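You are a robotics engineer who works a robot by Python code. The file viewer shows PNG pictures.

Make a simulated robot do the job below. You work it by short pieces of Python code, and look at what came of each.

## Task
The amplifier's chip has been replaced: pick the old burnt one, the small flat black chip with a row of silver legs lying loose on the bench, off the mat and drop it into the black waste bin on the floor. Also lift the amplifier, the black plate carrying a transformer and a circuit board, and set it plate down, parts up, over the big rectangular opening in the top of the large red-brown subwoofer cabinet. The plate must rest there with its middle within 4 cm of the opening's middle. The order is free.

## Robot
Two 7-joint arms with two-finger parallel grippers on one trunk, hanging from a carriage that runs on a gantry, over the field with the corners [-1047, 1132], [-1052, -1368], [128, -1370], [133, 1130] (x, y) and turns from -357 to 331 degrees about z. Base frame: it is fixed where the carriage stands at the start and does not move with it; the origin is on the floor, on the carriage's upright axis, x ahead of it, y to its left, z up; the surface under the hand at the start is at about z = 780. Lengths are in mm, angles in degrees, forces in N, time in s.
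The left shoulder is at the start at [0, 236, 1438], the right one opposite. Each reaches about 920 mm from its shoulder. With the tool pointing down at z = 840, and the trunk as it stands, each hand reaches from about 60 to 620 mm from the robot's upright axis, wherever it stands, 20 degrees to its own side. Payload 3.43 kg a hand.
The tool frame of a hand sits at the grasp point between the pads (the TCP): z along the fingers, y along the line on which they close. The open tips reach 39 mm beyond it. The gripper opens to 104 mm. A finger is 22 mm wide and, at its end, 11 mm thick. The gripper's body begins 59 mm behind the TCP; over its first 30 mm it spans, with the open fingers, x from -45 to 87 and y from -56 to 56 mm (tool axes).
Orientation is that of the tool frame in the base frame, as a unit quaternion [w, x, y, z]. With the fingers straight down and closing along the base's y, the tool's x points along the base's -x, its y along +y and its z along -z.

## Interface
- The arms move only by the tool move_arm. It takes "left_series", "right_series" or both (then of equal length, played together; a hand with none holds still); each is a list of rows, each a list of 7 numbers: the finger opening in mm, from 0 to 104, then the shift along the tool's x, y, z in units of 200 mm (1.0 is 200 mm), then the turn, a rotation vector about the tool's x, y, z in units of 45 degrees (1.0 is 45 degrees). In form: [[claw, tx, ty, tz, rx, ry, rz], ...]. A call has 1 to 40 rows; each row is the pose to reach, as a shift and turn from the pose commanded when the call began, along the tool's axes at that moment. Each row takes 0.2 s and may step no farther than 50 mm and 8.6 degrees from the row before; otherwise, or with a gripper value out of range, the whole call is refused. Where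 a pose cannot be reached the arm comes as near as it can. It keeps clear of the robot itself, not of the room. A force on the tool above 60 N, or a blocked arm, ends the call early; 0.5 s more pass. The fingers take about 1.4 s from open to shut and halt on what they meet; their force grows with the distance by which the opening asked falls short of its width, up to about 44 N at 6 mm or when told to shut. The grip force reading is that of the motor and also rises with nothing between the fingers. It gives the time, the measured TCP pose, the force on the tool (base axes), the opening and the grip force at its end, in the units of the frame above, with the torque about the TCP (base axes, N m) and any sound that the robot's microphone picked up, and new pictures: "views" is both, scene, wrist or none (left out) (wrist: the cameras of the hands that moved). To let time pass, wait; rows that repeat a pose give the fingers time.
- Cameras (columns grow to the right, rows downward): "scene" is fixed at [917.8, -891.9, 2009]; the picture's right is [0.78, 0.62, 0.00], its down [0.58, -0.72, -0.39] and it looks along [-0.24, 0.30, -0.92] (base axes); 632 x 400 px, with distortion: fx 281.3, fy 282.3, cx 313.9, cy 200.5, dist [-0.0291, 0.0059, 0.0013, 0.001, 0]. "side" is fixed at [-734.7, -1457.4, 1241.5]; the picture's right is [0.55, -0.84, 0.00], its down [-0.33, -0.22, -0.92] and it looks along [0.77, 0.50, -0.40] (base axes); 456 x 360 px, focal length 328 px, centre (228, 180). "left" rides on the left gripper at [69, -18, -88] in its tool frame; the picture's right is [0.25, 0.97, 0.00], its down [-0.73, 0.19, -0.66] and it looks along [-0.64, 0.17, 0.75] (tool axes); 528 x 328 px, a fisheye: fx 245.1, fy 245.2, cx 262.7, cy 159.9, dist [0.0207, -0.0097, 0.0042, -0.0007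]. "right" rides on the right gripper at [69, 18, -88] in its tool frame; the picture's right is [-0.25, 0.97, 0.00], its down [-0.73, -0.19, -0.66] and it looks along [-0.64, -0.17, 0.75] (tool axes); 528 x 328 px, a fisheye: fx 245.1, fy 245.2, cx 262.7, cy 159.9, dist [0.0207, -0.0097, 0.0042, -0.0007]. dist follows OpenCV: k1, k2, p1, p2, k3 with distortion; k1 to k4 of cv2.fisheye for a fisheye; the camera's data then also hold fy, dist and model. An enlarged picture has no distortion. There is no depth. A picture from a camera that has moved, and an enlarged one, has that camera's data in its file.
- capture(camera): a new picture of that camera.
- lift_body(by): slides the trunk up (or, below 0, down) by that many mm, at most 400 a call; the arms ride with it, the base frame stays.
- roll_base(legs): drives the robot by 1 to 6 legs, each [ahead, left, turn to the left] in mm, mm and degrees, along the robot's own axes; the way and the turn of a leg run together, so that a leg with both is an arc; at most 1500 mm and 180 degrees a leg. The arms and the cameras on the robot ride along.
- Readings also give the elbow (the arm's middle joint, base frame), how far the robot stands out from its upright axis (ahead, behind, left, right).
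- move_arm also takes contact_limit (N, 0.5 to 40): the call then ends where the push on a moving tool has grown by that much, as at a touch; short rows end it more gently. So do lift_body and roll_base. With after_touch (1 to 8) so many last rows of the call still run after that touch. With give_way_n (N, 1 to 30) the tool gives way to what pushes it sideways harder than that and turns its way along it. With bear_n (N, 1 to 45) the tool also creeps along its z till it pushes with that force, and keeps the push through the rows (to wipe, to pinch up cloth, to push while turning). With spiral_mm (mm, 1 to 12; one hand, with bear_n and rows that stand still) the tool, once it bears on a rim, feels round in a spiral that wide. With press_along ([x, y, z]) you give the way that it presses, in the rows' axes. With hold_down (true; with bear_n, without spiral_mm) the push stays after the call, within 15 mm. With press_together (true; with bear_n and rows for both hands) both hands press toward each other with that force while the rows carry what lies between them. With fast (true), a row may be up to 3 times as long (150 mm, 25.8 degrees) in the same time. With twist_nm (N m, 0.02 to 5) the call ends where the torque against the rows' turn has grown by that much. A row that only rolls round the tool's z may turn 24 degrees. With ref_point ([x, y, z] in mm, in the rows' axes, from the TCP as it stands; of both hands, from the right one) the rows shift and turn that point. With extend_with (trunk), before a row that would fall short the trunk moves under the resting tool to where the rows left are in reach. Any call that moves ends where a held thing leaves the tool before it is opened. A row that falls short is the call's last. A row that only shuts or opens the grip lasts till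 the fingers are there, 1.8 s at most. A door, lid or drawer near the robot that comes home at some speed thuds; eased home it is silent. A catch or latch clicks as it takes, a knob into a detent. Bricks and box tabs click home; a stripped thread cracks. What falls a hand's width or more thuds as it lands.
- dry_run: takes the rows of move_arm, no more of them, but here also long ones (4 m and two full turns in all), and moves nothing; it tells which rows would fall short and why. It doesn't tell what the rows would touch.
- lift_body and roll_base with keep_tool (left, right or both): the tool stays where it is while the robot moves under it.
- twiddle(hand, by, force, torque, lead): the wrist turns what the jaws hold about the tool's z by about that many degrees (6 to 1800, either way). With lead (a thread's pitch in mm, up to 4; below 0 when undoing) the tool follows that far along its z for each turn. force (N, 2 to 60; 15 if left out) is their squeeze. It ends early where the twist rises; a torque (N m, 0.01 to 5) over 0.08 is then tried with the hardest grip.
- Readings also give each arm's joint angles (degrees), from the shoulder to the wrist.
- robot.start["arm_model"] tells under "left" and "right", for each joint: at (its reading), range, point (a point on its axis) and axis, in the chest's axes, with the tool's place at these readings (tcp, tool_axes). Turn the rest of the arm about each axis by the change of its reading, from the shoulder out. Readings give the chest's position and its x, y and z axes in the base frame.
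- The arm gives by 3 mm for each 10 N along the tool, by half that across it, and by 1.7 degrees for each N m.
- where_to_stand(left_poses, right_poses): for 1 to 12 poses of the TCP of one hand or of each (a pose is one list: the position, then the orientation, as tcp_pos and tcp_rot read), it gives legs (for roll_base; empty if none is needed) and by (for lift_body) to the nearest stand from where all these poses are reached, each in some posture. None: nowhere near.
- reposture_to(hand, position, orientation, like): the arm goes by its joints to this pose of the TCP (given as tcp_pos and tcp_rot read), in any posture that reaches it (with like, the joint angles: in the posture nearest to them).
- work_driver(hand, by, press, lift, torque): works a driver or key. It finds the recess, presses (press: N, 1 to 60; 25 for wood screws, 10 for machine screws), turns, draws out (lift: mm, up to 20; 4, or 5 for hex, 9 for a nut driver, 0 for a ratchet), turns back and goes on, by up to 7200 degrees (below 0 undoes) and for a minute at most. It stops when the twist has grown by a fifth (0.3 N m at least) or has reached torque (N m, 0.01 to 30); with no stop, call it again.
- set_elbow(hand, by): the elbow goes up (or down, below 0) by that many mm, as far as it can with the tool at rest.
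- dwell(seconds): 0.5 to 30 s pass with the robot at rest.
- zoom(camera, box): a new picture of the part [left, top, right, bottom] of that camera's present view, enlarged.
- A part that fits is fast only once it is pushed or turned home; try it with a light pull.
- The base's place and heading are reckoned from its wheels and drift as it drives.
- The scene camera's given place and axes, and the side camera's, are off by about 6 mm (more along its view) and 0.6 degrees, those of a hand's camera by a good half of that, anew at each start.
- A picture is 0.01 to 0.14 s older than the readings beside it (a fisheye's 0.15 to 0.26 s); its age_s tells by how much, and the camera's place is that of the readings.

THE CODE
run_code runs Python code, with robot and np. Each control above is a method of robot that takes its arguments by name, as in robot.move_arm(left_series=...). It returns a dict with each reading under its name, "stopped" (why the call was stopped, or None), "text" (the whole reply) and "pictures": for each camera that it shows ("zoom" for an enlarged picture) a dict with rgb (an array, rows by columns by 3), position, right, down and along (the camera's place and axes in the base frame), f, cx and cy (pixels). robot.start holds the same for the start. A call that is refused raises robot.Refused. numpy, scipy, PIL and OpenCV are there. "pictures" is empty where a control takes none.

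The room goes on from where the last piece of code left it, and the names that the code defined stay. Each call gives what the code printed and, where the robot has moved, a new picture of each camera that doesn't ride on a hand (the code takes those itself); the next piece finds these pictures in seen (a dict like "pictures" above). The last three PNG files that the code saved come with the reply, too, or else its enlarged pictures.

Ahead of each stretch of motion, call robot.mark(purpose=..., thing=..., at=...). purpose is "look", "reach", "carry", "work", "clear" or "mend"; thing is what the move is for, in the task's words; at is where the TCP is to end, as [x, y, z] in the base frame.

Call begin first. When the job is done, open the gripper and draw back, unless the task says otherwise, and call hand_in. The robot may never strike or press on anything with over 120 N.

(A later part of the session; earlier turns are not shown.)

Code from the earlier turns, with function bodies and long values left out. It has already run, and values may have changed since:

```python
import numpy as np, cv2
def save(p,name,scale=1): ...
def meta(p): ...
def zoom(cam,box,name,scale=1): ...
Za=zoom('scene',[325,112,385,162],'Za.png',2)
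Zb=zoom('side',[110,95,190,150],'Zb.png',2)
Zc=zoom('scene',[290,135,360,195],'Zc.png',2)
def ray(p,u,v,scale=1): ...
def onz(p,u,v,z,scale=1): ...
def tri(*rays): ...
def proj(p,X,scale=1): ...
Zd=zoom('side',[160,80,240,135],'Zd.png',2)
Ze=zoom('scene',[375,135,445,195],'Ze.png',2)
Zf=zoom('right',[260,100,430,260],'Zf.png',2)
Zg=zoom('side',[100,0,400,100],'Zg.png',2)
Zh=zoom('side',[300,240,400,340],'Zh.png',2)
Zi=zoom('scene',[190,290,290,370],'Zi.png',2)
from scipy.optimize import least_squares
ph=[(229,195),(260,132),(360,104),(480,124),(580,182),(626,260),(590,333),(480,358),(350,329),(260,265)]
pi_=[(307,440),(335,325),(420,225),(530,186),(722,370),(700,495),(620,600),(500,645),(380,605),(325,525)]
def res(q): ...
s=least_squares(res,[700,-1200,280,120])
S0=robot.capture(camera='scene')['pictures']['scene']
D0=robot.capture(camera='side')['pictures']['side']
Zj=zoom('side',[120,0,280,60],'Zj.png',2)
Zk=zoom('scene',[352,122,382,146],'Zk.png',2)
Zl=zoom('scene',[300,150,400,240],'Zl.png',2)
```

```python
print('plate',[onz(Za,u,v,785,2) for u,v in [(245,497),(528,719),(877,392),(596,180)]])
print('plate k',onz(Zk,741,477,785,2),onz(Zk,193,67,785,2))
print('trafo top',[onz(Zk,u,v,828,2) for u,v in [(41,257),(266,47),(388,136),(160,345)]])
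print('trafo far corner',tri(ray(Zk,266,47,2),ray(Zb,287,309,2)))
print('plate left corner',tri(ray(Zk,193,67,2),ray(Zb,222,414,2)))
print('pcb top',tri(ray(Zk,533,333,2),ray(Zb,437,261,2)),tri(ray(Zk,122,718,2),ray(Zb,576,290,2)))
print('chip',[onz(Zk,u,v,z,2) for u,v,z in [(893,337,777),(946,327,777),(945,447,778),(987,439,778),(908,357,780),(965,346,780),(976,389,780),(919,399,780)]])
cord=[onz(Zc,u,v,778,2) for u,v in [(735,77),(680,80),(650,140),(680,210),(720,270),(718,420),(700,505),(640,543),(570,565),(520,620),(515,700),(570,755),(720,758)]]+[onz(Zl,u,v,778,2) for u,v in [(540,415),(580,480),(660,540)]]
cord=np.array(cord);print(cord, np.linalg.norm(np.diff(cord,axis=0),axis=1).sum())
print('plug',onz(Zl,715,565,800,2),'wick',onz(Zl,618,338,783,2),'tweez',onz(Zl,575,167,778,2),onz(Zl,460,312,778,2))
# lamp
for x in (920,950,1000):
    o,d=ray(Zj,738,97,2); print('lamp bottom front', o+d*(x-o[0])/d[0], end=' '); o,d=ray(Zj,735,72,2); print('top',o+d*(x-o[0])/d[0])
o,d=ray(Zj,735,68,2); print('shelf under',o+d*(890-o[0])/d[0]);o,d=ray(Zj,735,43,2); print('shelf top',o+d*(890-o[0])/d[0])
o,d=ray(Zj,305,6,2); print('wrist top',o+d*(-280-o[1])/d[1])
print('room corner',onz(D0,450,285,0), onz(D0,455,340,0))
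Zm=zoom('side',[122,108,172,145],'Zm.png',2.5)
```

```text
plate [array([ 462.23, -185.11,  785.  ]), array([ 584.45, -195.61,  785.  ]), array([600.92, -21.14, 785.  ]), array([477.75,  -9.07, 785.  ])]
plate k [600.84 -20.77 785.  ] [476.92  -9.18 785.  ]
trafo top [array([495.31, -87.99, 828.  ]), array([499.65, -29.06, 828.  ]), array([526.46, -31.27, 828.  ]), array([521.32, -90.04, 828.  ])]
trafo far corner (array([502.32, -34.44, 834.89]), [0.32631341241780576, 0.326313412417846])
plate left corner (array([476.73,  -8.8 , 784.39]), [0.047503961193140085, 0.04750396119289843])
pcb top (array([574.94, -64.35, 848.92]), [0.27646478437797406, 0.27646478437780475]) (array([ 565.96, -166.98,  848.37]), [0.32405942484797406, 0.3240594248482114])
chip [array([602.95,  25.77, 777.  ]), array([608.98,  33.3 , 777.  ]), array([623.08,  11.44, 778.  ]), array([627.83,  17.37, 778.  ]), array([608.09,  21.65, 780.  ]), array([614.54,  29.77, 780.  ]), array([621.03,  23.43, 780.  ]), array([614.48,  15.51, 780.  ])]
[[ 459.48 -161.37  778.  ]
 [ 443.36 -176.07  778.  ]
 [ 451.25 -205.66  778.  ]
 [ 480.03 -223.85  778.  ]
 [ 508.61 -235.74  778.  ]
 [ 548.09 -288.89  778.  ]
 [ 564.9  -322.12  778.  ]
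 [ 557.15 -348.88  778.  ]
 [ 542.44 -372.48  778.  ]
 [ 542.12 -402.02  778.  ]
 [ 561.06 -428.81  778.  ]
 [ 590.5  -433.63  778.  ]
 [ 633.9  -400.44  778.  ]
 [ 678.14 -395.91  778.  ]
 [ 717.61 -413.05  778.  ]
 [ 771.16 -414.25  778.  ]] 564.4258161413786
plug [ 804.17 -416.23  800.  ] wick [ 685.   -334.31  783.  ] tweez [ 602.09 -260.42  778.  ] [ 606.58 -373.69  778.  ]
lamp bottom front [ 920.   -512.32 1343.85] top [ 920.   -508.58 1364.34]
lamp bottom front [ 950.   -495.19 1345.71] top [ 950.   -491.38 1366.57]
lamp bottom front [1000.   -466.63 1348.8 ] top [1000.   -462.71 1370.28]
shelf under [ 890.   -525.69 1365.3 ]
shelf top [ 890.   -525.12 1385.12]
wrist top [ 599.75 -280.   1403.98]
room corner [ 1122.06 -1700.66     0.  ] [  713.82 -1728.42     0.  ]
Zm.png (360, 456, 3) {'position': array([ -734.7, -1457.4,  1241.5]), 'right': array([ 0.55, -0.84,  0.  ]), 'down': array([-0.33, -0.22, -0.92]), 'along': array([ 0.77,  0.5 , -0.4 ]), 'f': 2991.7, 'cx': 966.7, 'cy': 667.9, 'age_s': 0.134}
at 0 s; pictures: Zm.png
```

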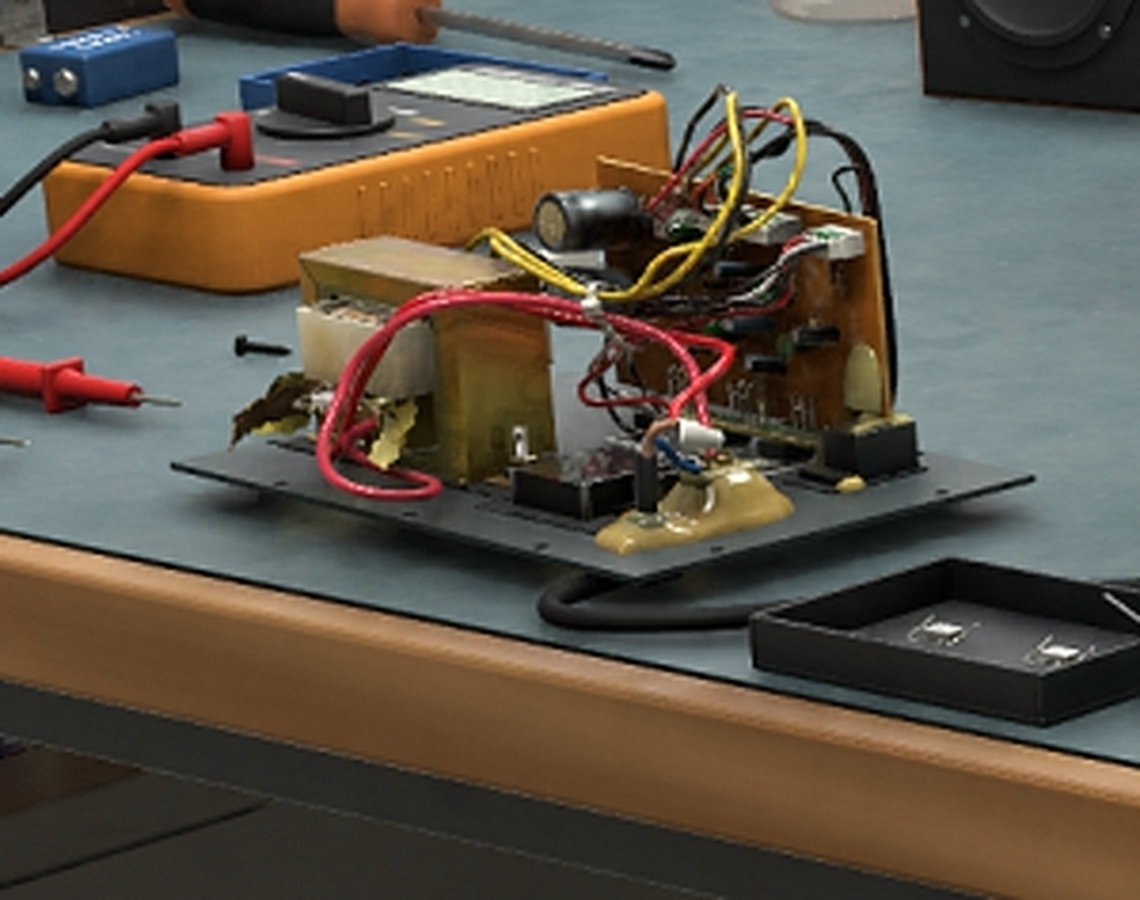

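```python
from scipy.spatial.transform import Rotation as Rot, Slerp
AM=robot.start['arm_model']
def fk(hand,q):
    m=AM[hand]; R=np.eye(3); t=np.zeros(3); pts=[]
    for i in range(7):
        a=np.array(m['axis'][i]);a/=np.linalg.norm(a);p=np.array(m['point'][i])
        pts.append(R@p+t)
        Ri=Rot.from_rotvec(a*np.radians(q[i]-m['at'][i])).as_matrix()
        t=t+R@(p-Ri@p); R=R@Ri
    return R@np.array(m['tcp'])+t, R@np.array(m['tool_axes']).T, pts
def Rz(d): return Rot.from_euler('z',d,degrees=True).as_matrix()
def Ry(d): return Rot.from_euler('y',d,degrees=True).as_matrix()
RD=np.diag([-1.,1,-1])
def tool(yaw,tilt=0): return Rz(yaw)@Ry(-tilt)@RD   # tilt>0: fingers point forward
def quat(R):
    x,y,z,w=Rot.from_matrix(R).as_quat(); return [w,x,y,z]
def mat(q): return Rot.from_quat([q[1],q[2],q[3],q[0]]).as_matrix()
def ik(hand,P,R,base,q0=None):
    bx,by,bh,bz=base
    Pc=Rz(-bh)@(np.array(P,float)-[bx,by,bz]); Rc=Rz(-bh)@R
    m=AM[hand]; lo,hi=np.array(m['range']).T
    q0=np.array(m['at'] if q0 is None else q0,float)
    def f(q):
        p,r,_=fk(hand,q)
        return np.r_[p-Pc,300*Rot.from_matrix(r@Rc.T).as_rotvec(),0.003*(q-q0)]
    s=least_squares(f,np.clip(q0,lo+.1,hi-.1),bounds=(lo,hi))
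    return s.x,np.linalg.norm(s.fun[:6])
print(tool(0,25)[:,2])
G=np.array([513.3,-64.8,845.]); T=np.array([926.7,-158,984.])
for base in [(0,0,0,1438),(120,-6,55,1438),(120,-50,45,1438),(120,-50,35,1438),(120,-50,25,1438)]:
  for tilt in (0,20):
    print(base,tilt)
    q=None
    for P,yaw in [(G+[0,0,100],-5),(G,-5),(G+[0,0,250],-5),((780,-130,1095),20),(T+[0,0,50],31),(T,31)]:
        q,e=ik('right',P,tool(yaw,tilt),base,q); print('   ',np.round(P),np.round(q),round(e,1))
```

```text
[ 0.42  0.   -0.91]
(0, 0, 0, 1438) 0
    [513. -65. 945.] [-18.  30. -13.  80. 140. 119. 163.] 0.0
    [513. -65. 845.] [-18.  32. -13.  62. 151.  97. 172.] 8.8
    [ 513.  -65. 1095.] [-18.  15.  29.  70. 118. 151. 141.] 0.0
    [ 780 -130 1095] [ -8.  80. -13.  19. 152.  93. 140.] 75.1
    [ 927. -158. 1034.] [ -5.  77. -13.  19. 159.  74. 133.] 203.2
    [ 927. -158.  984.] [ -5.  74. -13.  19. 161.  69. 135.] 214.2
(0, 0, 0, 1438) 20
    [513. -65. 945.] [-21.  18. -13.  96. 142. 100. 172.] 18.1
    [513. -65. 845.] [-17.  18. -13.  81. 154.  83. 172.] 50.4
    [ 513.  -65. 1095.] [-22.  15.   4. 101. 126. 127. 158.] 0.0
    [ 780 -130 1095] [ -7.  78. -13.  20. 164.  75. 144.] 20.0
    [ 927. -158. 1034.] [ -5.  74. -13.  22. 164.  62. 139.] 163.8
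    [ 927. -158.  984.] [ -6.  71. -13.  22. 164.  57. 142.] 177.5
(120, -6, 55, 1438) 0
    [513. -65. 945.] [ 34. -30. -13. 140. 140. 119. 166.] 0.0
    [513. -65. 845.] [ 36. -28. -13. 123. 150. 100. 172.] 8.7
    [ 513.  -65. 1095.] [ 34. -60.  45. 129. 117. 151. 143.] 0.0
    [ 780 -130 1095] [ 54. -10.  53.  72. 116. 153.  97.] 0.0
    [ 927. -158. 1034.] [ 57.  30.  25.  43. 139. 121. 106.] 0.0
    [ 927. -158.  984.] [ 57.  33.  19.  40. 144. 111. 111.] 0.0
(120, -6, 55, 1438) 20
    [513. -65. 945.] [ 40. -42. -13. 145. 152.  87. 172.] 42.6
    [513. -65. 845.] [ 45. -39. -13. 128. 163.  67. 172.] 52.0
    [ 513.  -65. 1095.] [ 25. -59.  23. 147. 130. 118. 172.] 12.7
    [ 780 -130 1095] [ 57. -12.  31. 102. 142. 127. 116.] 0.0
    [ 927. -158. 1034.] [ 61.  19.  17.  68. 158. 107. 111.] 0.0
    [ 927. -158.  984.] [ 61.  20.  13.  65. 162.  98. 113.] 0.0
(120, -50, 45, 1438) 0
    [513. -65. 945.] [ 12. -18. -13. 132. 135. 127. 172.] 6.8
    [513. -65. 845.] [ 18. -16. -13. 117. 147. 110. 172.] 39.5
    [ 513.  -65. 1095.] [ 11. -51.  53. 114. 111. 158. 150.] 0.0
    [ 780 -130 1095] [ 35.  -1.  49.  66. 118. 150. 108.] 0.0
    [ 927. -158. 1034.] [ 40.  42.  17.  35. 142. 114. 116.] 0.0
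    [ 927. -158.  984.] [ 40.  46.   9.  31. 147. 104. 122.] 0.0
(120, -50, 45, 1438) 20
    [513. -65. 945.] [ 14. -23. -13. 138. 137. 113. 172.] 71.0
    [513. -65. 845.] [ 25. -28. -13. 124. 160.  81. 172.] 92.3
    [ 513.  -65. 1095.] [ -1. -31.   5. 147. 112. 137. 172.] 2.3
    [ 780 -130 1095] [ 37.   7.   5. 110. 138. 129. 124.] 0.0
    [ 927. -158. 1034.] [ 43.  34.  -4.  74. 157. 104. 119.] 0.0
    [ 927. -158.  984.] [ 43.  34.  -7.  69. 161.  95. 122.] 0.0
(120, -50, 35, 1438) 0
    [513. -65. 945.] [  1. -10. -13. 126. 133. 130. 172.] 4.8
    [513. -65. 845.] [  6.  -9. -13. 111. 146. 113. 172.] 41.8
    [ 513.  -65. 1095.] [  0. -44.  57. 104. 110. 160. 149.] 0.0
    [ 780 -130 1095] [ 23.   8.  43.  60. 122. 145. 114.] 0.0
    [ 927. -158. 1034.] [ 28.  65.  -3.  23. 149. 101. 125.] 0.0
    [ 927. -158.  984.] [ 28.  70. -13.  19. 154.  89. 130.] 9.8
(120, -50, 35, 1438) 20
    [513. -65. 945.] [ -0. -15. -13. 133. 131. 119. 172.] 67.9
    [513. -65. 845.] [ 11. -19. -13. 119. 155.  89. 172.] 97.6
    [ 513.  -65. 1095.] [-10. -26.  11. 137. 111. 139. 170.] 0.0
    [ 780 -130 1095] [ 24.  11.   9. 101. 139. 125. 128.] 0.0
    [ 927. -158. 1034.] [ 31.  40.  -3.  62. 159.  98. 124.] 0.0
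    [ 927. -158.  984.] [ 31.  42.  -6.  56. 163.  89. 126.] 0.0
(120, -50, 25, 1438) 0
    [513. -65. 945.] [ -9.  -4. -13. 120. 133. 130. 172.] 1.3
    [513. -65. 845.] [ -4.  -2. -13. 105. 145. 114. 172.] 41.0
    [ 513.  -65. 1095.] [ -9. -35.  57.  95. 109. 161. 148.] 0.0
    [ 780 -130 1095] [ 12.  19.  36.  53. 126. 139. 120.] 0.0
    [ 927. -158. 1034.] [ 16.  75. -13.  19. 152.  93. 130.] 27.6
    [ 927. -158.  984.] [ 16.  71. -13.  19. 155.  86. 132.] 39.8
(120, -50, 25, 1438) 20
    [513. -65. 945.] [-11.  -8. -13. 127. 130. 120. 172.] 62.8
    [513. -65. 845.] [ -1. -11. -13. 114. 151.  94. 172.] 97.3
    [ 513.  -65. 1095.] [-18. -17.   9. 132. 110. 141. 166.] 0.0
    [ 780 -130 1095] [ 13.  19.   4.  94. 141. 122. 131.] 0.0
    [ 927. -158. 1034.] [ 19.  53.  -8.  48. 162.  89. 128.] 0.0
    [ 927. -158.  984.] [ 18.  55. -13.  44. 164.  81. 131.] 10.3
at 0 s; pictures: none, as the robot has not moved
```

```python
state=dict(robot.start)
def upd(r):
    for k,v in r.items():
        if k not in ('pictures','text'): state[k]=v
    return r
def cur(hand='right'):
    return np.array(state[hand+'_tcp_pos'],float), mat(state[hand+'_tcp_rot'])
def rows_for(poses,claws,hand='right',start=None):
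    P0,R0_=cur(hand) if start is None else start
    if np.isscalar(claws): claws=[claws]*len(poses)
    out=[]
    for (P,R),c in zip(poses,claws):
        d=R0_.T@(np.array(P,float)-P0)/200
        rv=np.degrees(Rot.from_matrix(R0_.T@R).as_rotvec())/45
        out.append([float(c)]+[float(x) for x in d]+[float(x) for x in rv])
    return out
def equiv(P,R,base):
    bx,by,bh,bz=base
    return Rz(-bh)@(np.array(P,float)-[bx,by,bz])+[0,0,1438], Rz(-bh)@R
for base in [(0,0,0,1438),(122,70,55,1438),(60,70,55,1438)]:
    ps=[(G+[0,0,110],tool(-5)),(G,tool(-5)),(G+[0,0,100],tool(-5)),(G+[20,0,250],tool(-5)),((780,-130,1095),tool(20)),(T+[0,0,50],tool(31)),(T,tool(31))]
    if base[2]==0: ps=ps[:4]
    r=robot.dry_run(right_series=rows_for([equiv(P,R,base) for P,R in ps],90))
    print(base,r['text'])
print(robot.where_to_stand(right_poses=[list(G)+quat(tool(-5)),list(G+[0,0,200])+quat(tool(-5)),list(T)+quat(tool(31)),list(T+[0,0,50])+quat(tool(31))])['text'])
```

```text
(0, 0, 0, 1438) right hand would fall short: row 2 (row 2: joint 7 at its end (1 is at the shoulder); short by 19.0 mm and 0.0 degrees; another posture of the arm reaches the last pose; with extend_with the robot looks for a place from which the rows are in reach)
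(122, 70, 55, 1438) every row is in reach
(60, 70, 55, 1438) right hand would fall short: row 7 (row 7: the arm is stretched; short by 40.0 mm and 0.0 degrees; the last pose is in reach with the trunk moved by -50.0 mm; with extend_with the robot looks for a place from which the rows are in reach)
legs: [[127.3, -149.5, 0.0], [0.0, 0.0, 60.0]]
by: -100.0
at 0 s; pictures: scene, side
```

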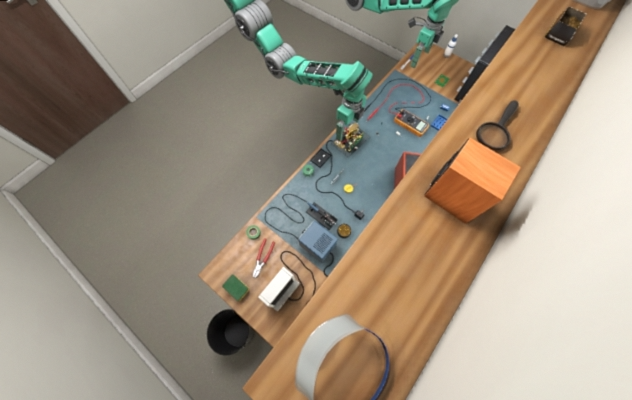

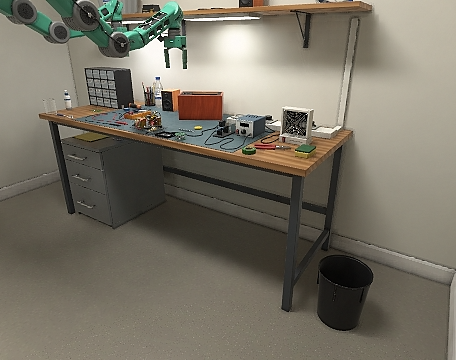

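```python
from scipy.interpolate import CubicSpline, PchipInterpolator
def path(way,hand='right',vmax=38,wmax=7.0,nmin=3,start=None):
    """smooth path through waypoints [(P,R),...] from the present pose"""
    P0,R0_=cur(hand) if start is None else start
    Ps=np.array([P0]+[np.array(w[0],float) for w in way]); Rs=Rot.from_matrix([R0_]+[w[1] for w in way])
    seg=[max(np.linalg.norm(Ps[i+1]-Ps[i])/vmax,np.degrees((Rs[i].inv()*Rs[i+1]).magnitude())/wmax,1e-3) for i in range(len(way))]
    s=np.r_[0,np.cumsum(seg)]
    f=PchipInterpolator(s,Ps) ; sl=Slerp(s,Rs)
    n=max(nmin,int(np.ceil(s[-1]+1.5)))
    while True:
        t=np.linspace(0,1,n+1); a=min(0.5,2.0/n)
        tt=np.linspace(0,1,2001); v=np.minimum(1,np.minimum(tt/a,(1-tt)/a)); c=np.cumsum(v); c=(c-c[0])/(c[-1]-c[0])
        u=np.clip(np.interp(t,tt,c)*s[-1],0,s[-1])
        PP=f(u); RR=sl(u)
        dp=np.linalg.norm(np.diff(PP,axis=0),axis=1).max(); dr=max(np.degrees((RR[i].inv()*RR[i+1]).magnitude()) for i in range(n))
        if dp<=min(48,vmax*1.25) and dr<=min(8.4,wmax*1.2): break
        n+=1
    return [(PP[i],RR[i].as_matrix()) for i in range(1,n+1)]
def go(way,claw,claw0=None,vmax=38,wmax=7.0,hold=0,views='none',**kw):
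    ps=path(way,vmax=vmax,wmax=wmax); ps+= [ps[-1]]*hold
    cl=[claw]*len(ps) if claw0 is None else list(np.linspace(claw0,claw,len(ps)+1)[1:])
    if views!='none': kw['views']=views
    r=upd(robot.move_arm(right_series=rows_for(ps,cl),**kw))
    print('rows',len(ps),'stopped',r['stopped']); brief(r); return r
def brief(r):
    P,R=cur(); 
    print('t',r.get('time_s'),'tcp',P,'yaw',round(np.degrees(np.arctan2(-R[1,0],-R[0,0])),2),'z-axis',R[:,2],'F',r.get('right_wrist_force'),'T',r.get('right_ft_torque'),'w',r.get('right_grip_width'),'gf',r.get('right_grip_force'))
    print('  q',r.get('right_joint angles'),'base',r.get('robot x, y, heading'),'chest',r.get('chest position'),'left',r.get('left_tcp_pos'))
    ex=[k for k in r if k not in robot.start]
    if ex: print('  extra',{k:r[k] for k in ex})
for base in [(124,58,58,1438)]:
    ps=[(G+[0,0,110],tool(-5)),(G,tool(-5)),(G+[0,0,100],tool(-5)),(G+[20,0,250],tool(-5)),((780,-130,1095),tool(20)),(T+[0,0,70],tool(31)),(T+[10,0,0],tool(31))]
    print(robot.dry_run(right_series=rows_for([equiv(P,R,base) for P,R in ps],90))['text'])
PG=np.array([513.3,-64.8,960.])
robot.mark(purpose='reach',thing='amplifier',at=list(PG))
r=go([(PG,tool(-5))],88,claw0=104)
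R1=robot.capture(camera='right')['pictures']['right']; save(R1,'R1.png',2)
uv=proj(R1,[531,-100,810])[0]; print(uv)
R1z=zoom('right',[int(uv[0]-130),0,int(uv[0]+130),200],'R1z.png',2)
```

```text
every row is in reach
rows 10 stopped None
t 2.9 tcp [515.4 -64.4 960.6] yaw -4.93 z-axis [-0.  0. -1.] F [0.4, 0.2, -0.8] T [0.02, 0.0, -0.01] w 87.6 gf 0.0
  q [-18.5, 29.9, -12.5, 81.3, 137.7, 122.6, 161.0] base [-2.1, -0.8, -0.1] chest [-0.2, 0.1, 1438.2] left [634.9, 180.3, 1190.6]
  extra {"right joints allow a turn about the tool's z of": [10.0, -330.0]}
[235.48  83.39]
R1z.png (528, 528, 3) {'position': array([ 445.2,  -39.3, 1048.6]), 'right': array([ 0.33,  0.94, -0.  ]), 'down': array([ 0.71, -0.25,  0.65]), 'along': array([ 0.62, -0.22, -0.76]), 'f': 373.6, 'cx': 333.7, 'cy': 397.4, 'age_s': 0.214}
at 3 s; pictures: scene, side, R1.png, R1z.png
```

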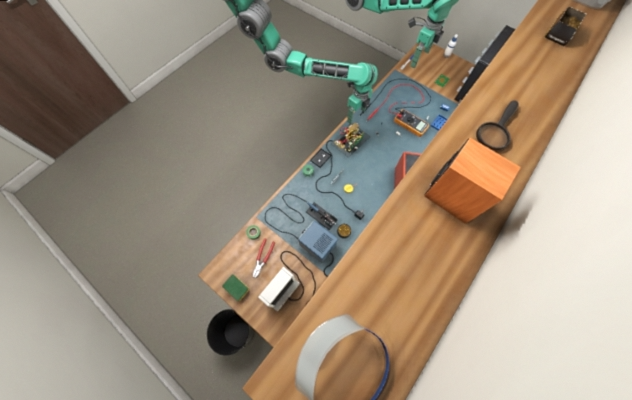

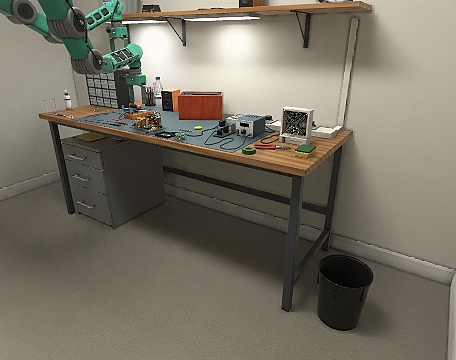

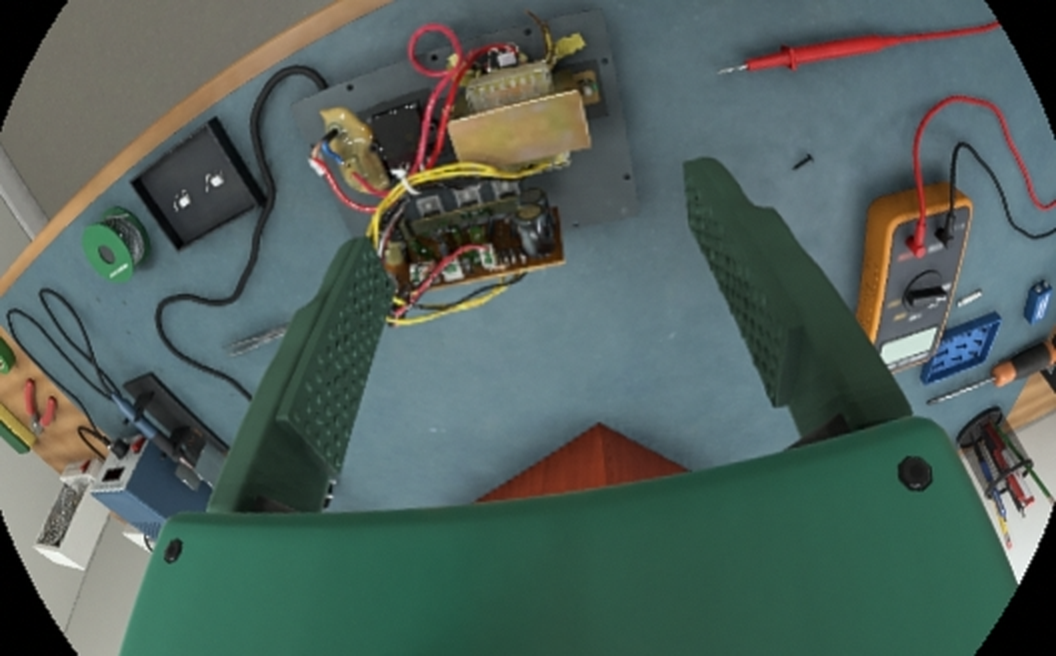

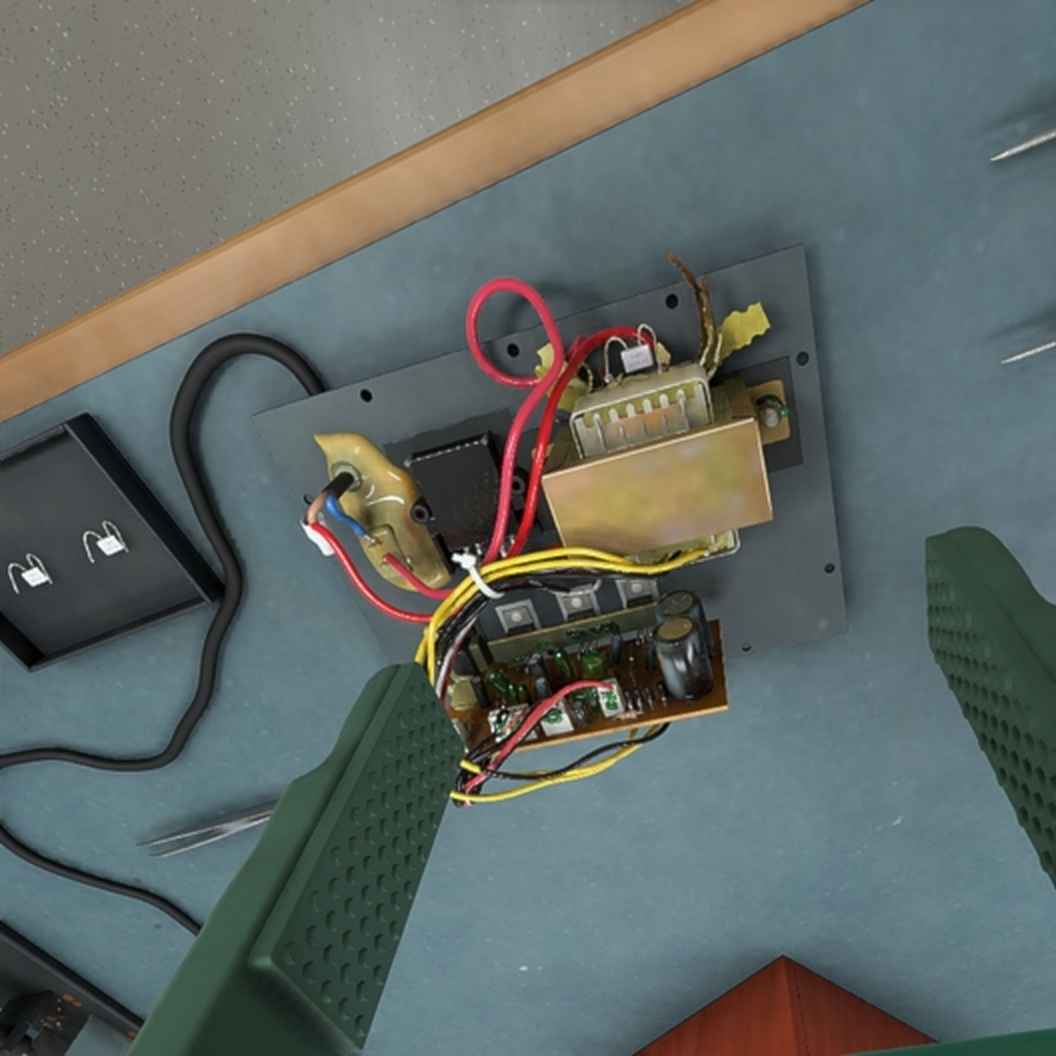

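```python
R1y=zoom('right',[200,10,320,110],'R1y.png',2)
for nm,a,b in [('core -x-y',(543,476),(Zk,41,257)),('core -x+y',(757,418),(Zk,266,47)),('core +x+y',(773,519),(Zk,388,136)),('plate -x+y',(804,243),(Zk,193,67)),('plate +x+y',(847,631),(Zk,741,477)),('plate -x-y',(252,416),(Za,245,497)),('cab bot',(783,956),(Ze,430,437)),('probe',(991,160),(Za,801,159)),('pcb',(728,709),(Zk,533,333))]:
    print(nm,tri(ray(R1z,*a,2),ray(b[0],b[1],b[2],2)))
print([onz(R1z,u,v,835,2) for u,v in [(543,476),(757,418),(773,519)]])
print([onz(R1z,u,v,785,2) for u,v in [(804,243),(847,631),(252,416)]])
print('tie',tri(ray(R1z,468,563,2),ray(Zm,590,300,2.5)))
print('red',[onz(R1z,u,v,833,2) for u,v in [(520,420),(508,470),(497,540),(550,420),(535,480),(520,535)]])
print('yellow',[onz(R1z,u,v,835,2) for u,v in [(470,590),(520,560),(570,552),(640,568)]])
```

```text
R1y.png (528, 528, 3) {'position': array([ 445.2,  -39.3, 1048.6]), 'right': array([ 0.33,  0.94, -0.  ]), 'down': array([ 0.71, -0.25,  0.65]), 'along': array([ 0.62, -0.22, -0.76]), 'f': 927.2, 'cx': 276.4, 'cy': 689.7, 'age_s': 0.214}
core -x-y (array([498.02, -94.11, 836.61]), [0.44538523890643555, 0.4453852389063206])
core -x+y (array([502.9 , -35.4 , 836.87]), [0.1668503984454282, 0.16685039844546806])
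core +x+y (array([529.72, -38.04, 837.5 ]), [0.1753313906817068, 0.1753313906816587])
plate -x+y (array([477.21,  -9.82, 785.86]), [0.021074908179288677, 0.021074908179304314])
plate +x+y (array([601.66, -21.74, 787.18]), [0.5713496468077857, 0.5713496468077475])
plate -x-y (array([ 462.38, -186.72,  787.43]), [0.7723576514032047, 0.7723576514029862])
cab bot (array([800.39, -96.17, 781.4 ]), [1.4306411614899883, 1.4306411614900827])
probe (array([496.59,  74.02, 722.32]), [17.51722527242148, 17.517225272421353])
pcb (array([576.41, -66.62, 853.36]), [0.6507357286149528, 0.6507357286148562])
[array([498.04, -94.76, 835.  ]), array([503.54, -35.26, 835.  ]), array([530.86, -37.9 , 835.  ])]
[array([477.3 ,  -9.74, 785.  ]), array([603.41, -21.16, 785.  ]), array([ 461.82, -188.43,  785.  ])]
tie (array([ 511.97, -125.82,  834.42]), [1.677003116130241, 1.6770031161302055])
red [array([483.46, -94.75, 833.  ]), array([ 493.83, -103.72,  833.  ]), array([ 510.48, -116.02,  833.  ]), array([486.13, -87.23, 833.  ]), array([498.77, -97.86, 833.  ]), array([ 511.41, -108.96,  833.  ])]
yellow [array([ 521.03, -130.51,  835.  ]), array([ 517.58, -111.76,  835.  ]), array([520.31, -96.74, 835.  ]), array([531.83, -79.05, 835.  ])]
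at 3 s; pictures: R1y.png
```

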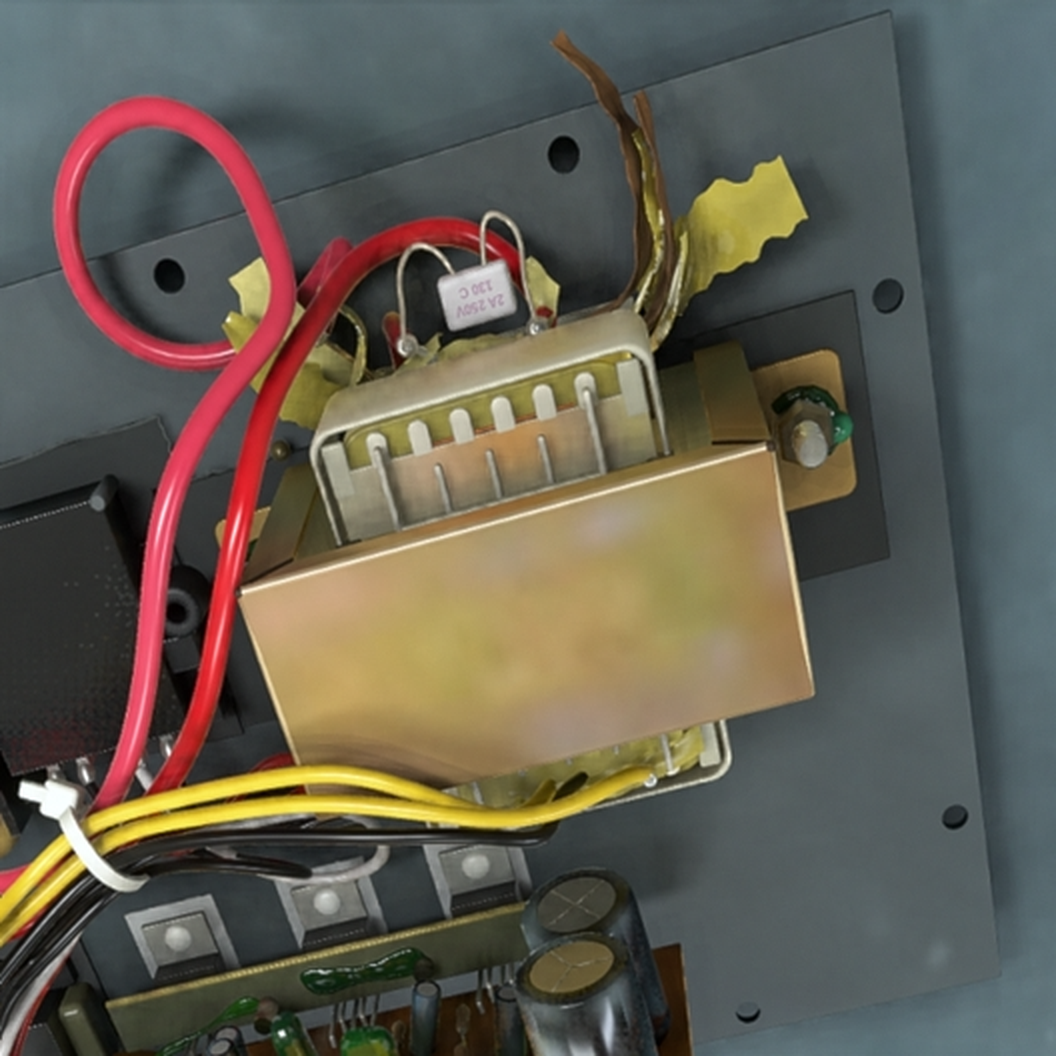

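```python
def arc_leg(x,y,h):
    x0,y0,h0=state['robot x, y, heading']; th=h-h0
    d=Rz(-(h0+th/2))[:2,:2]@np.array([x-x0,y-y0])
    a=np.radians(th/2); k=np.sin(a)/a if abs(a)>1e-6 else 1
    return [float(d[0]/k),float(d[1]/k),float(th)]
leg=arc_leg(123,58,58); print(leg)
robot.mark(purpose='reach',thing='amplifier',at=[514,-66,960])
r=upd(robot.roll_base(legs=[leg],keep_tool='right')); print(r['text'])
R2=robot.capture(camera='right')['pictures']['right']; save(R2,'R2.png',2)
R2z=zoom('right',[105,0,365,200],'R2z.png',2)
```

```text
[144.0214337696724, -9.503660292514128, 58.1]
time_s: 11.7
left_tcp_pos: [292.4, 696.0, 1191.4]
left_tcp_rot: [0.0, -0.494, 0.869, 0.0]
left_wrist_force: [-0.8, 0.1, 0.2]
left_ft_torque: [0.04, 0.02, 0.01]
left_grip_width: 103.9
left_grip_force: 0.1
left_joint angles: [-5.0, 59.5, -13.0, 69.9, 111.5, 157.7, 116.5]
left_elbow: [81.6, 409.2, 1273.8]
right_tcp_pos: [512.7, -57.0, 961.1]
right_tcp_rot: [-0.001, 0.034, 0.999, 0.0]
right_wrist_force: [-0.3, 0.3, -0.2]
right_ft_torque: [0.03, 0.02, 0.01]
right_grip_width: 87.6
right_grip_force: 0.1
right_joint angles: [57.6, -37.6, -8.6, 142.5, 139.8, 118.7, 145.2]
right_elbow: [134.7, -67.0, 1173.0]
trunk travel left (down, up): [-532.0, 108.0]
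robot x, y, heading: [122.4, 59.2, 59.2]
stands out: [696.0, 174.0, 313.0, 447.0]
chest position: [122.4, 58.2, 1438.7]
chest axes: [[0.5132, 0.8583, 0.0001], [-0.8583, 0.5132, 0.0], [-0.0001, -0.0001, 1.0]]
R2z.png (528, 528, 3) {'position': array([ 444.5,  -35. , 1049. ]), 'right': array([ 0.32,  0.95, -0.  ]), 'down': array([ 0.71, -0.24,  0.66]), 'along': array([ 0.62, -0.21, -0.75]), 'f': 373.6, 'cx': 333.7, 'cy': 397.4, 'age_s': 0.217}
at 12 s; pictures: scene, side, R2.png, R2z.png
```

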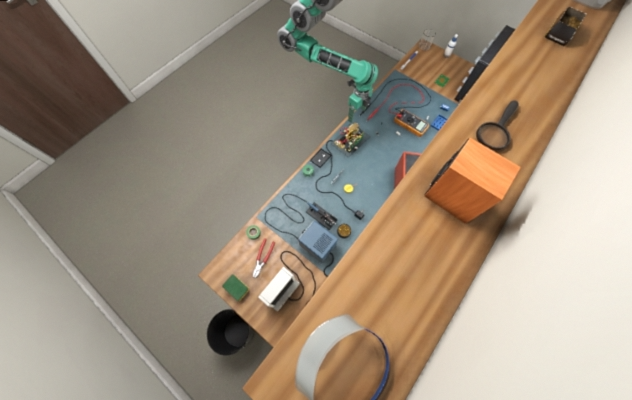

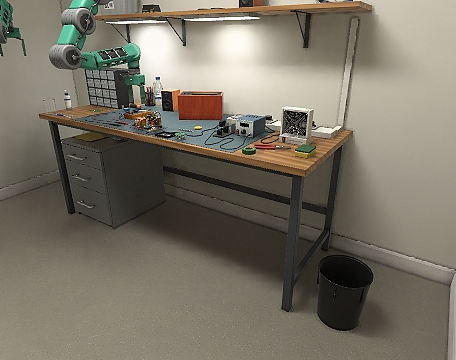

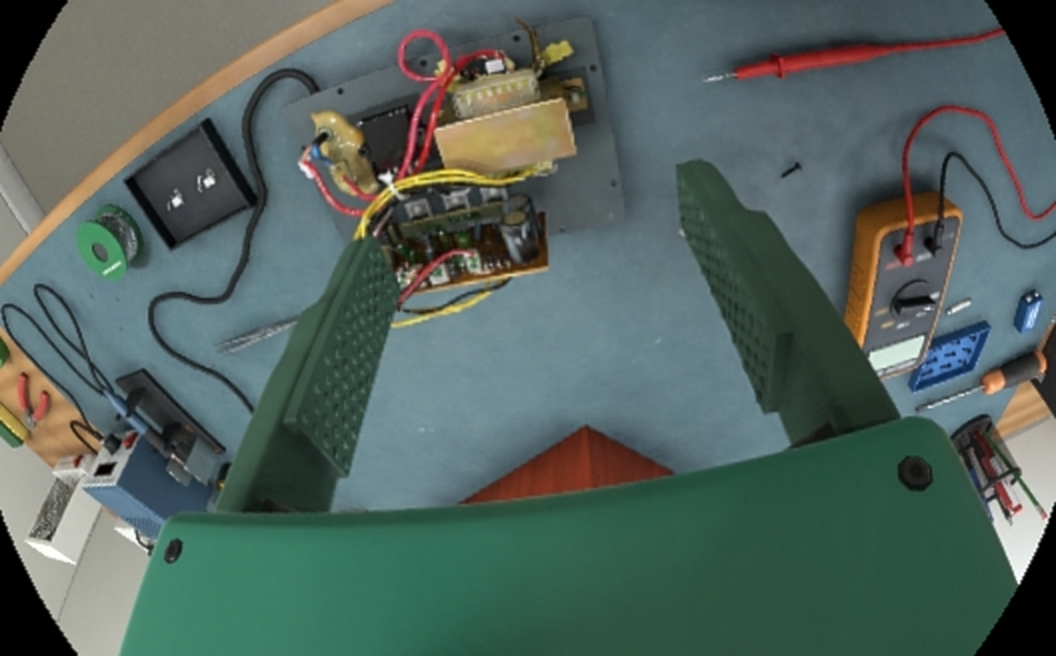

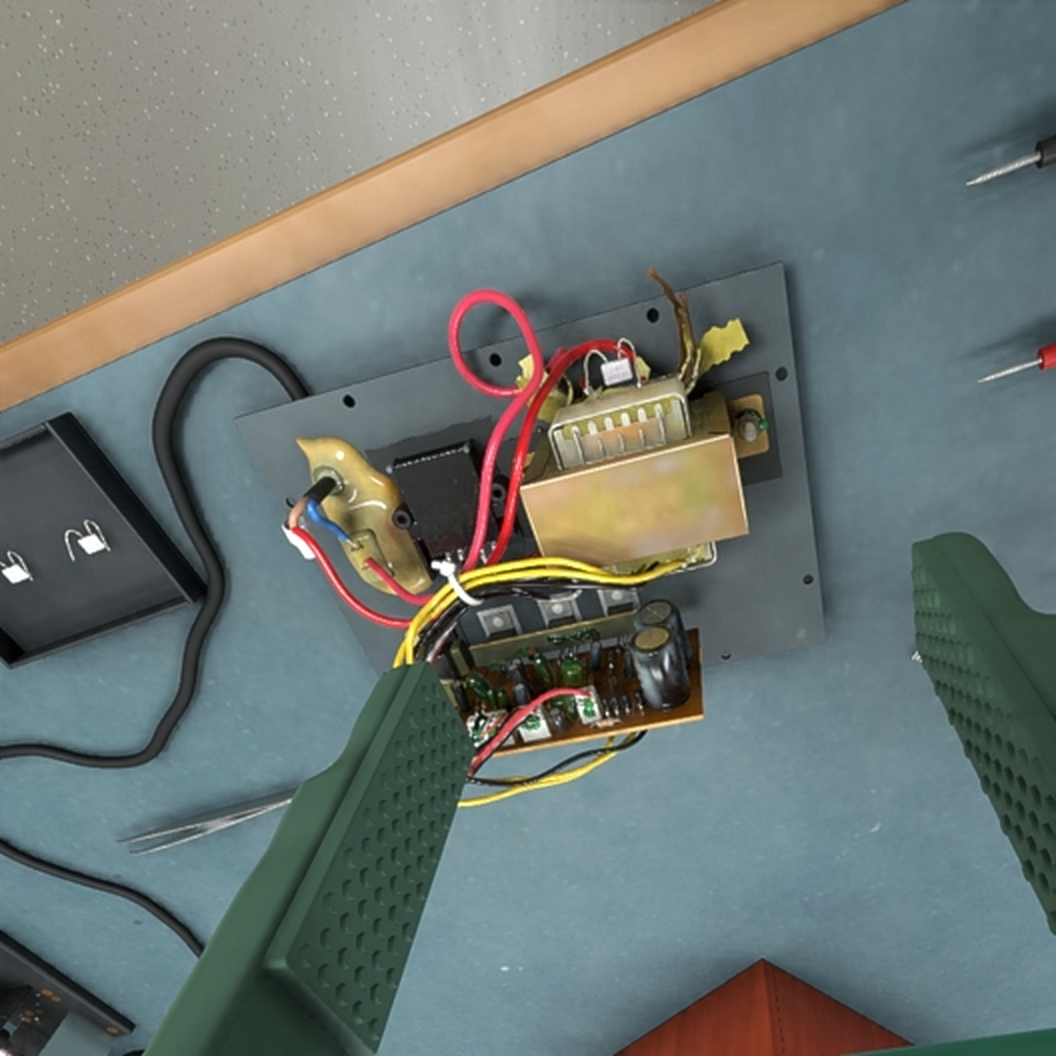

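```python
c2=[onz(R2z,u,v,836,2) for u,v in [(521,488),(733,434),(748,534)]]; print(c2,(c2[0]+c2[2])/2, np.degrees(np.arctan2(*(c2[1]-c2[0])[[1,0]]))-90)
c1=[onz(R1z,u,v,836,2) for u,v in [(543,476),(757,418),(773,519)]]; print(c1,(c1[0]+c1[2])/2)
p2=[onz(R2z,u,v,786,2) for u,v in [(782,261),(825,642),(234,419)]]; print(p2,(p2[1]+p2[2])/2, np.degrees(np.arctan2(*(p2[0]-p2[2])[[1,0]]))-90)
p1=[onz(R1z,u,v,786,2) for u,v in [(804,243),(847,631),(252,416)]]; print(p1,(p1[1]+p1[2])/2, np.degrees(np.arctan2(*(p1[0]-p1[2])[[1,0]]))-90)
print(onz(R2z,763,960,777,2),onz(R1z,783,956,777,2))
# finger tips as the camera sees them, against the model
P,R=cur()
for s in (-1,1):
    for x in (-11,11):
        print(s,x,proj(R2z,P+R@np.array([x,s*87.6/2,39]),2))
```

```text
[array([500.  , -96.69, 836.  ]), array([505.14, -37.04, 836.  ]), array([532.66, -40.01, 836.  ])] [516.33 -68.35 836.  ] -4.924229752992858
[array([497.79, -94.5 , 836.  ]), array([503.27, -35.28, 836.  ]), array([530.46, -37.91, 836.  ])] [514.13 -66.21 836.  ]
[array([478.96, -11.95, 786.  ]), array([605.25, -23.13, 786.  ]), array([ 463.68, -189.91,  786.  ])] [ 534.46 -106.52  786.  ] -4.907109593070629
[array([477.18,  -9.85, 786.  ]), array([602.81, -21.23, 786.  ]), array([ 461.76, -187.86,  786.  ])] [ 532.29 -104.54  786.  ] -4.951392850946036
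[811.26 -97.62 777.  ] [807.78 -96.14 777.  ]
-1 -11 [[482.77 732.87]]
-1 11 [[435.65 642.98]]
1 -11 [[908.63 639.42]]
1 11 [[902.7  529.19]]
at 12 s; pictures: none, as the robot has not moved
```

```python
GP=np.array([515.0,-68.4,847.])
robot.mark(purpose='reach',thing='amplifier',at=list(GP))
r=go([(GP+[0,0,36],tool(-4.9))],76,claw0=88)
r=go([(GP,tool(-4.9))],76,vmax=12,contact_limit=6)
R3=robot.capture(camera='right')['pictures']['right']; save(R3,'R3.png',2)
Zn=zoom('side',[122,100,172,140],'Zn.png',2)
```

```text
rows 4 stopped None
t 13.0 tcp [514.4 -68.8 882.5] yaw -4.81 z-axis [ 0.  0. -1.] F [-0.6, -0.2, 0.0] T [-0.01, 0.01, 0.01] w 75.8 gf 0.1
  q [61.3, -34.3, -11.8, 131.3, 148.0, 102.7, 150.7] base [122.4, 59.2, 59.2] chest [122.3, 58.2, 1438.7] left [292.1, 696.0, 1191.3]
  extra {"right joints allow a turn about the tool's z of": [20.0, -320.0]}
rows 5 stopped stopped in row 3 (right hand): the force on the tool changed by as much as was asked; the commanded pose now lies on the row's line, as far along as the tool got
t 14.3 tcp [515.7 -69.4 875.5] yaw -4.93 z-axis [-0. -0. -1.] F [0.2, 0.4, 0.9] T [0.03, 0.02, -0.02] w 75.8 gf 0.0
  q [61.2, -34.0, -11.8, 130.3, 148.4, 101.6, 151.3] base [122.5, 59.2, 59.2] chest [122.3, 58.2, 1438.6] left [292.3, 696.0, 1191.3]
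  extra {"right joints allow a turn about the tool's z of": [20.0, -320.0], 'stopped in row 3 (right hand)': "the force on the tool changed by as much as was asked; the commanded pose now lies on the row's line, as far along as the tool got"}
Zn.png (360, 456, 3) {'position': array([ -734.7, -1457.4,  1241.5]), 'right': array([ 0.55, -0.84,  0.  ]), 'down': array([-0.33, -0.22, -0.92]), 'along': array([ 0.77,  0.5 , -0.4 ]), 'f': 2952.3, 'cx': 957.0, 'cy': 720.0, 'age_s': 0.123}
at 14 s; pictures: scene, side, R3.png, Zn.png
```

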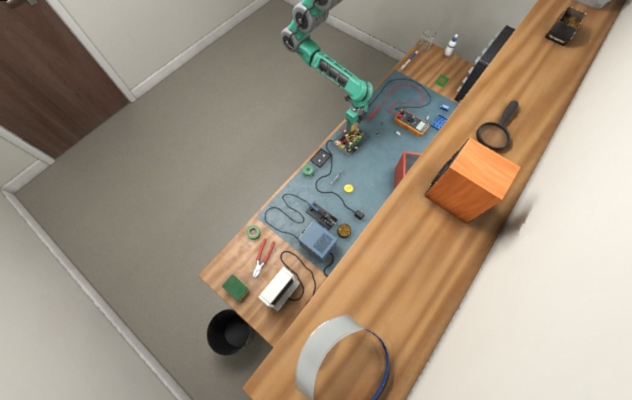

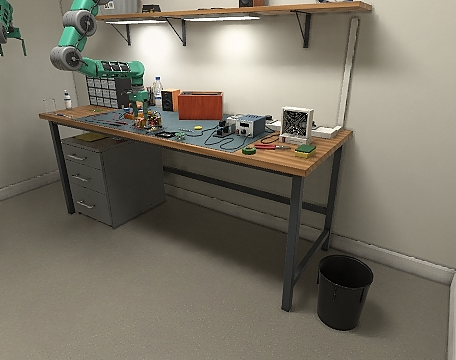

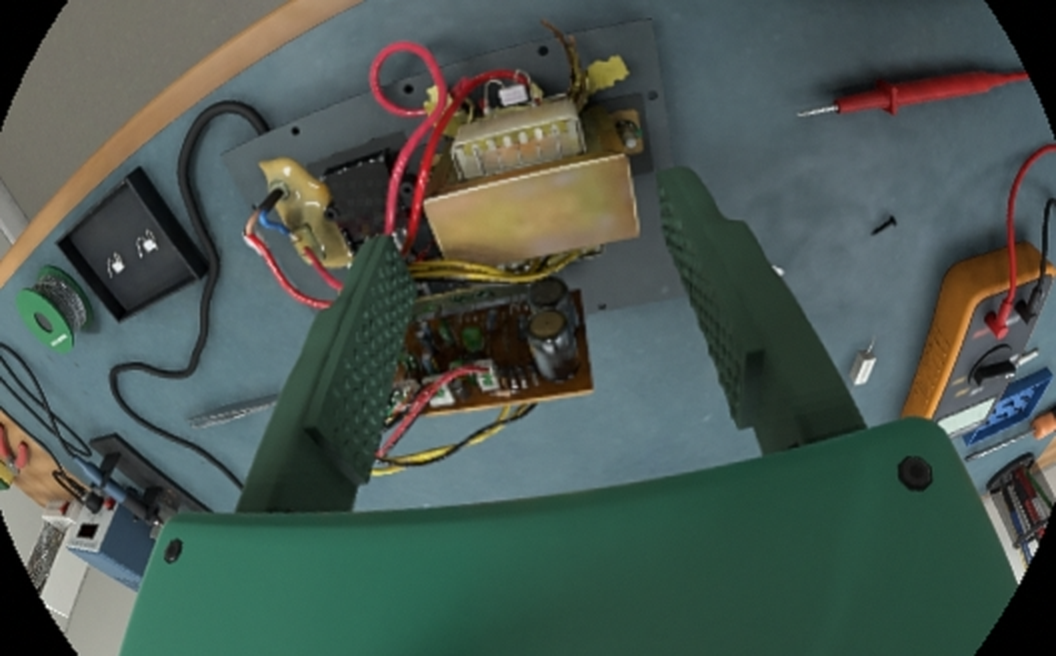

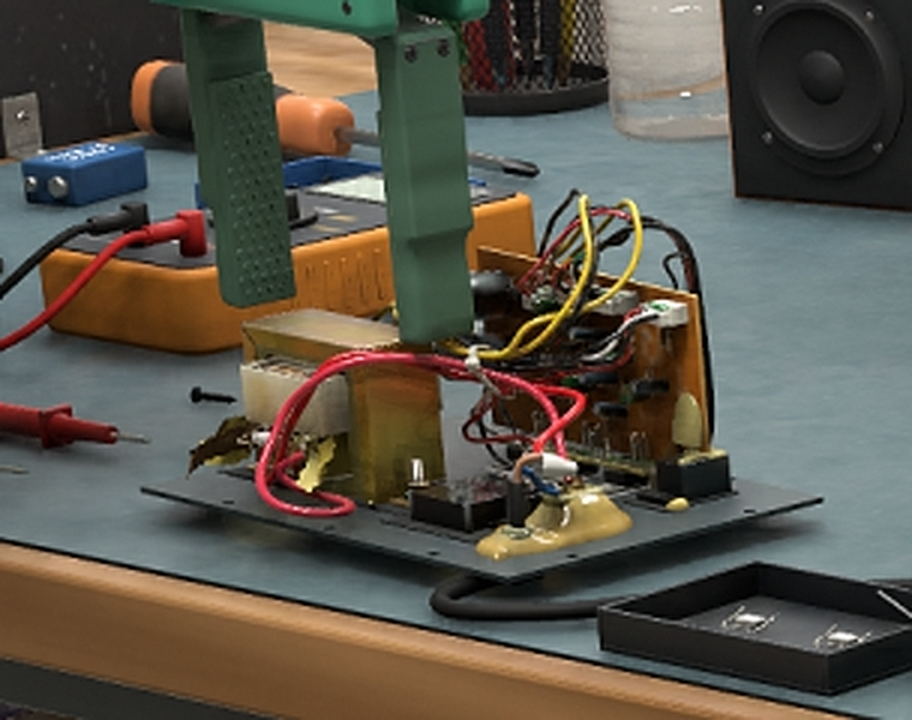

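```python
R3z=zoom('right',[190,20,340,220],'R3z.png',2)
Zo=zoom('scene',[335,120,367,152],'Zo.png',2)
R3y=zoom('right',[235,105,315,205],'R3y.png',2)
```

```text
R3z.png (528, 528, 3) {'position': array([447.1, -45.9, 963.4]), 'right': array([ 0.33,  0.94, -0.  ]), 'down': array([ 0.71, -0.25,  0.66]), 'along': array([ 0.62, -0.22, -0.75]), 'f': 574.1, 'cx': 257.2, 'cy': 379.6, 'age_s': 0.205}
Zo.png (396, 632, 3) {'position': array([ 917.8, -891.9, 2009. ]), 'right': array([0.78, 0.62, 0.  ]), 'down': array([ 0.58, -0.72, -0.39]), 'along': array([-0.24,  0.3 , -0.92]), 'f': 3460.6, 'cx': -141.4, 'cy': 990.9, 'age_s': 0.106}
R3y.png (528, 528, 3) {'position': array([447.1, -45.9, 963.4]), 'right': array([ 0.33,  0.94, -0.  ]), 'down': array([ 0.71, -0.25,  0.66]), 'along': array([ 0.62, -0.22, -0.75]), 'f': 1260.1, 'cx': 197.6, 'cy': 290.4, 'age_s': 0.205}
at 14 s; pictures: R3z.png, Zo.png, R3y.png
```

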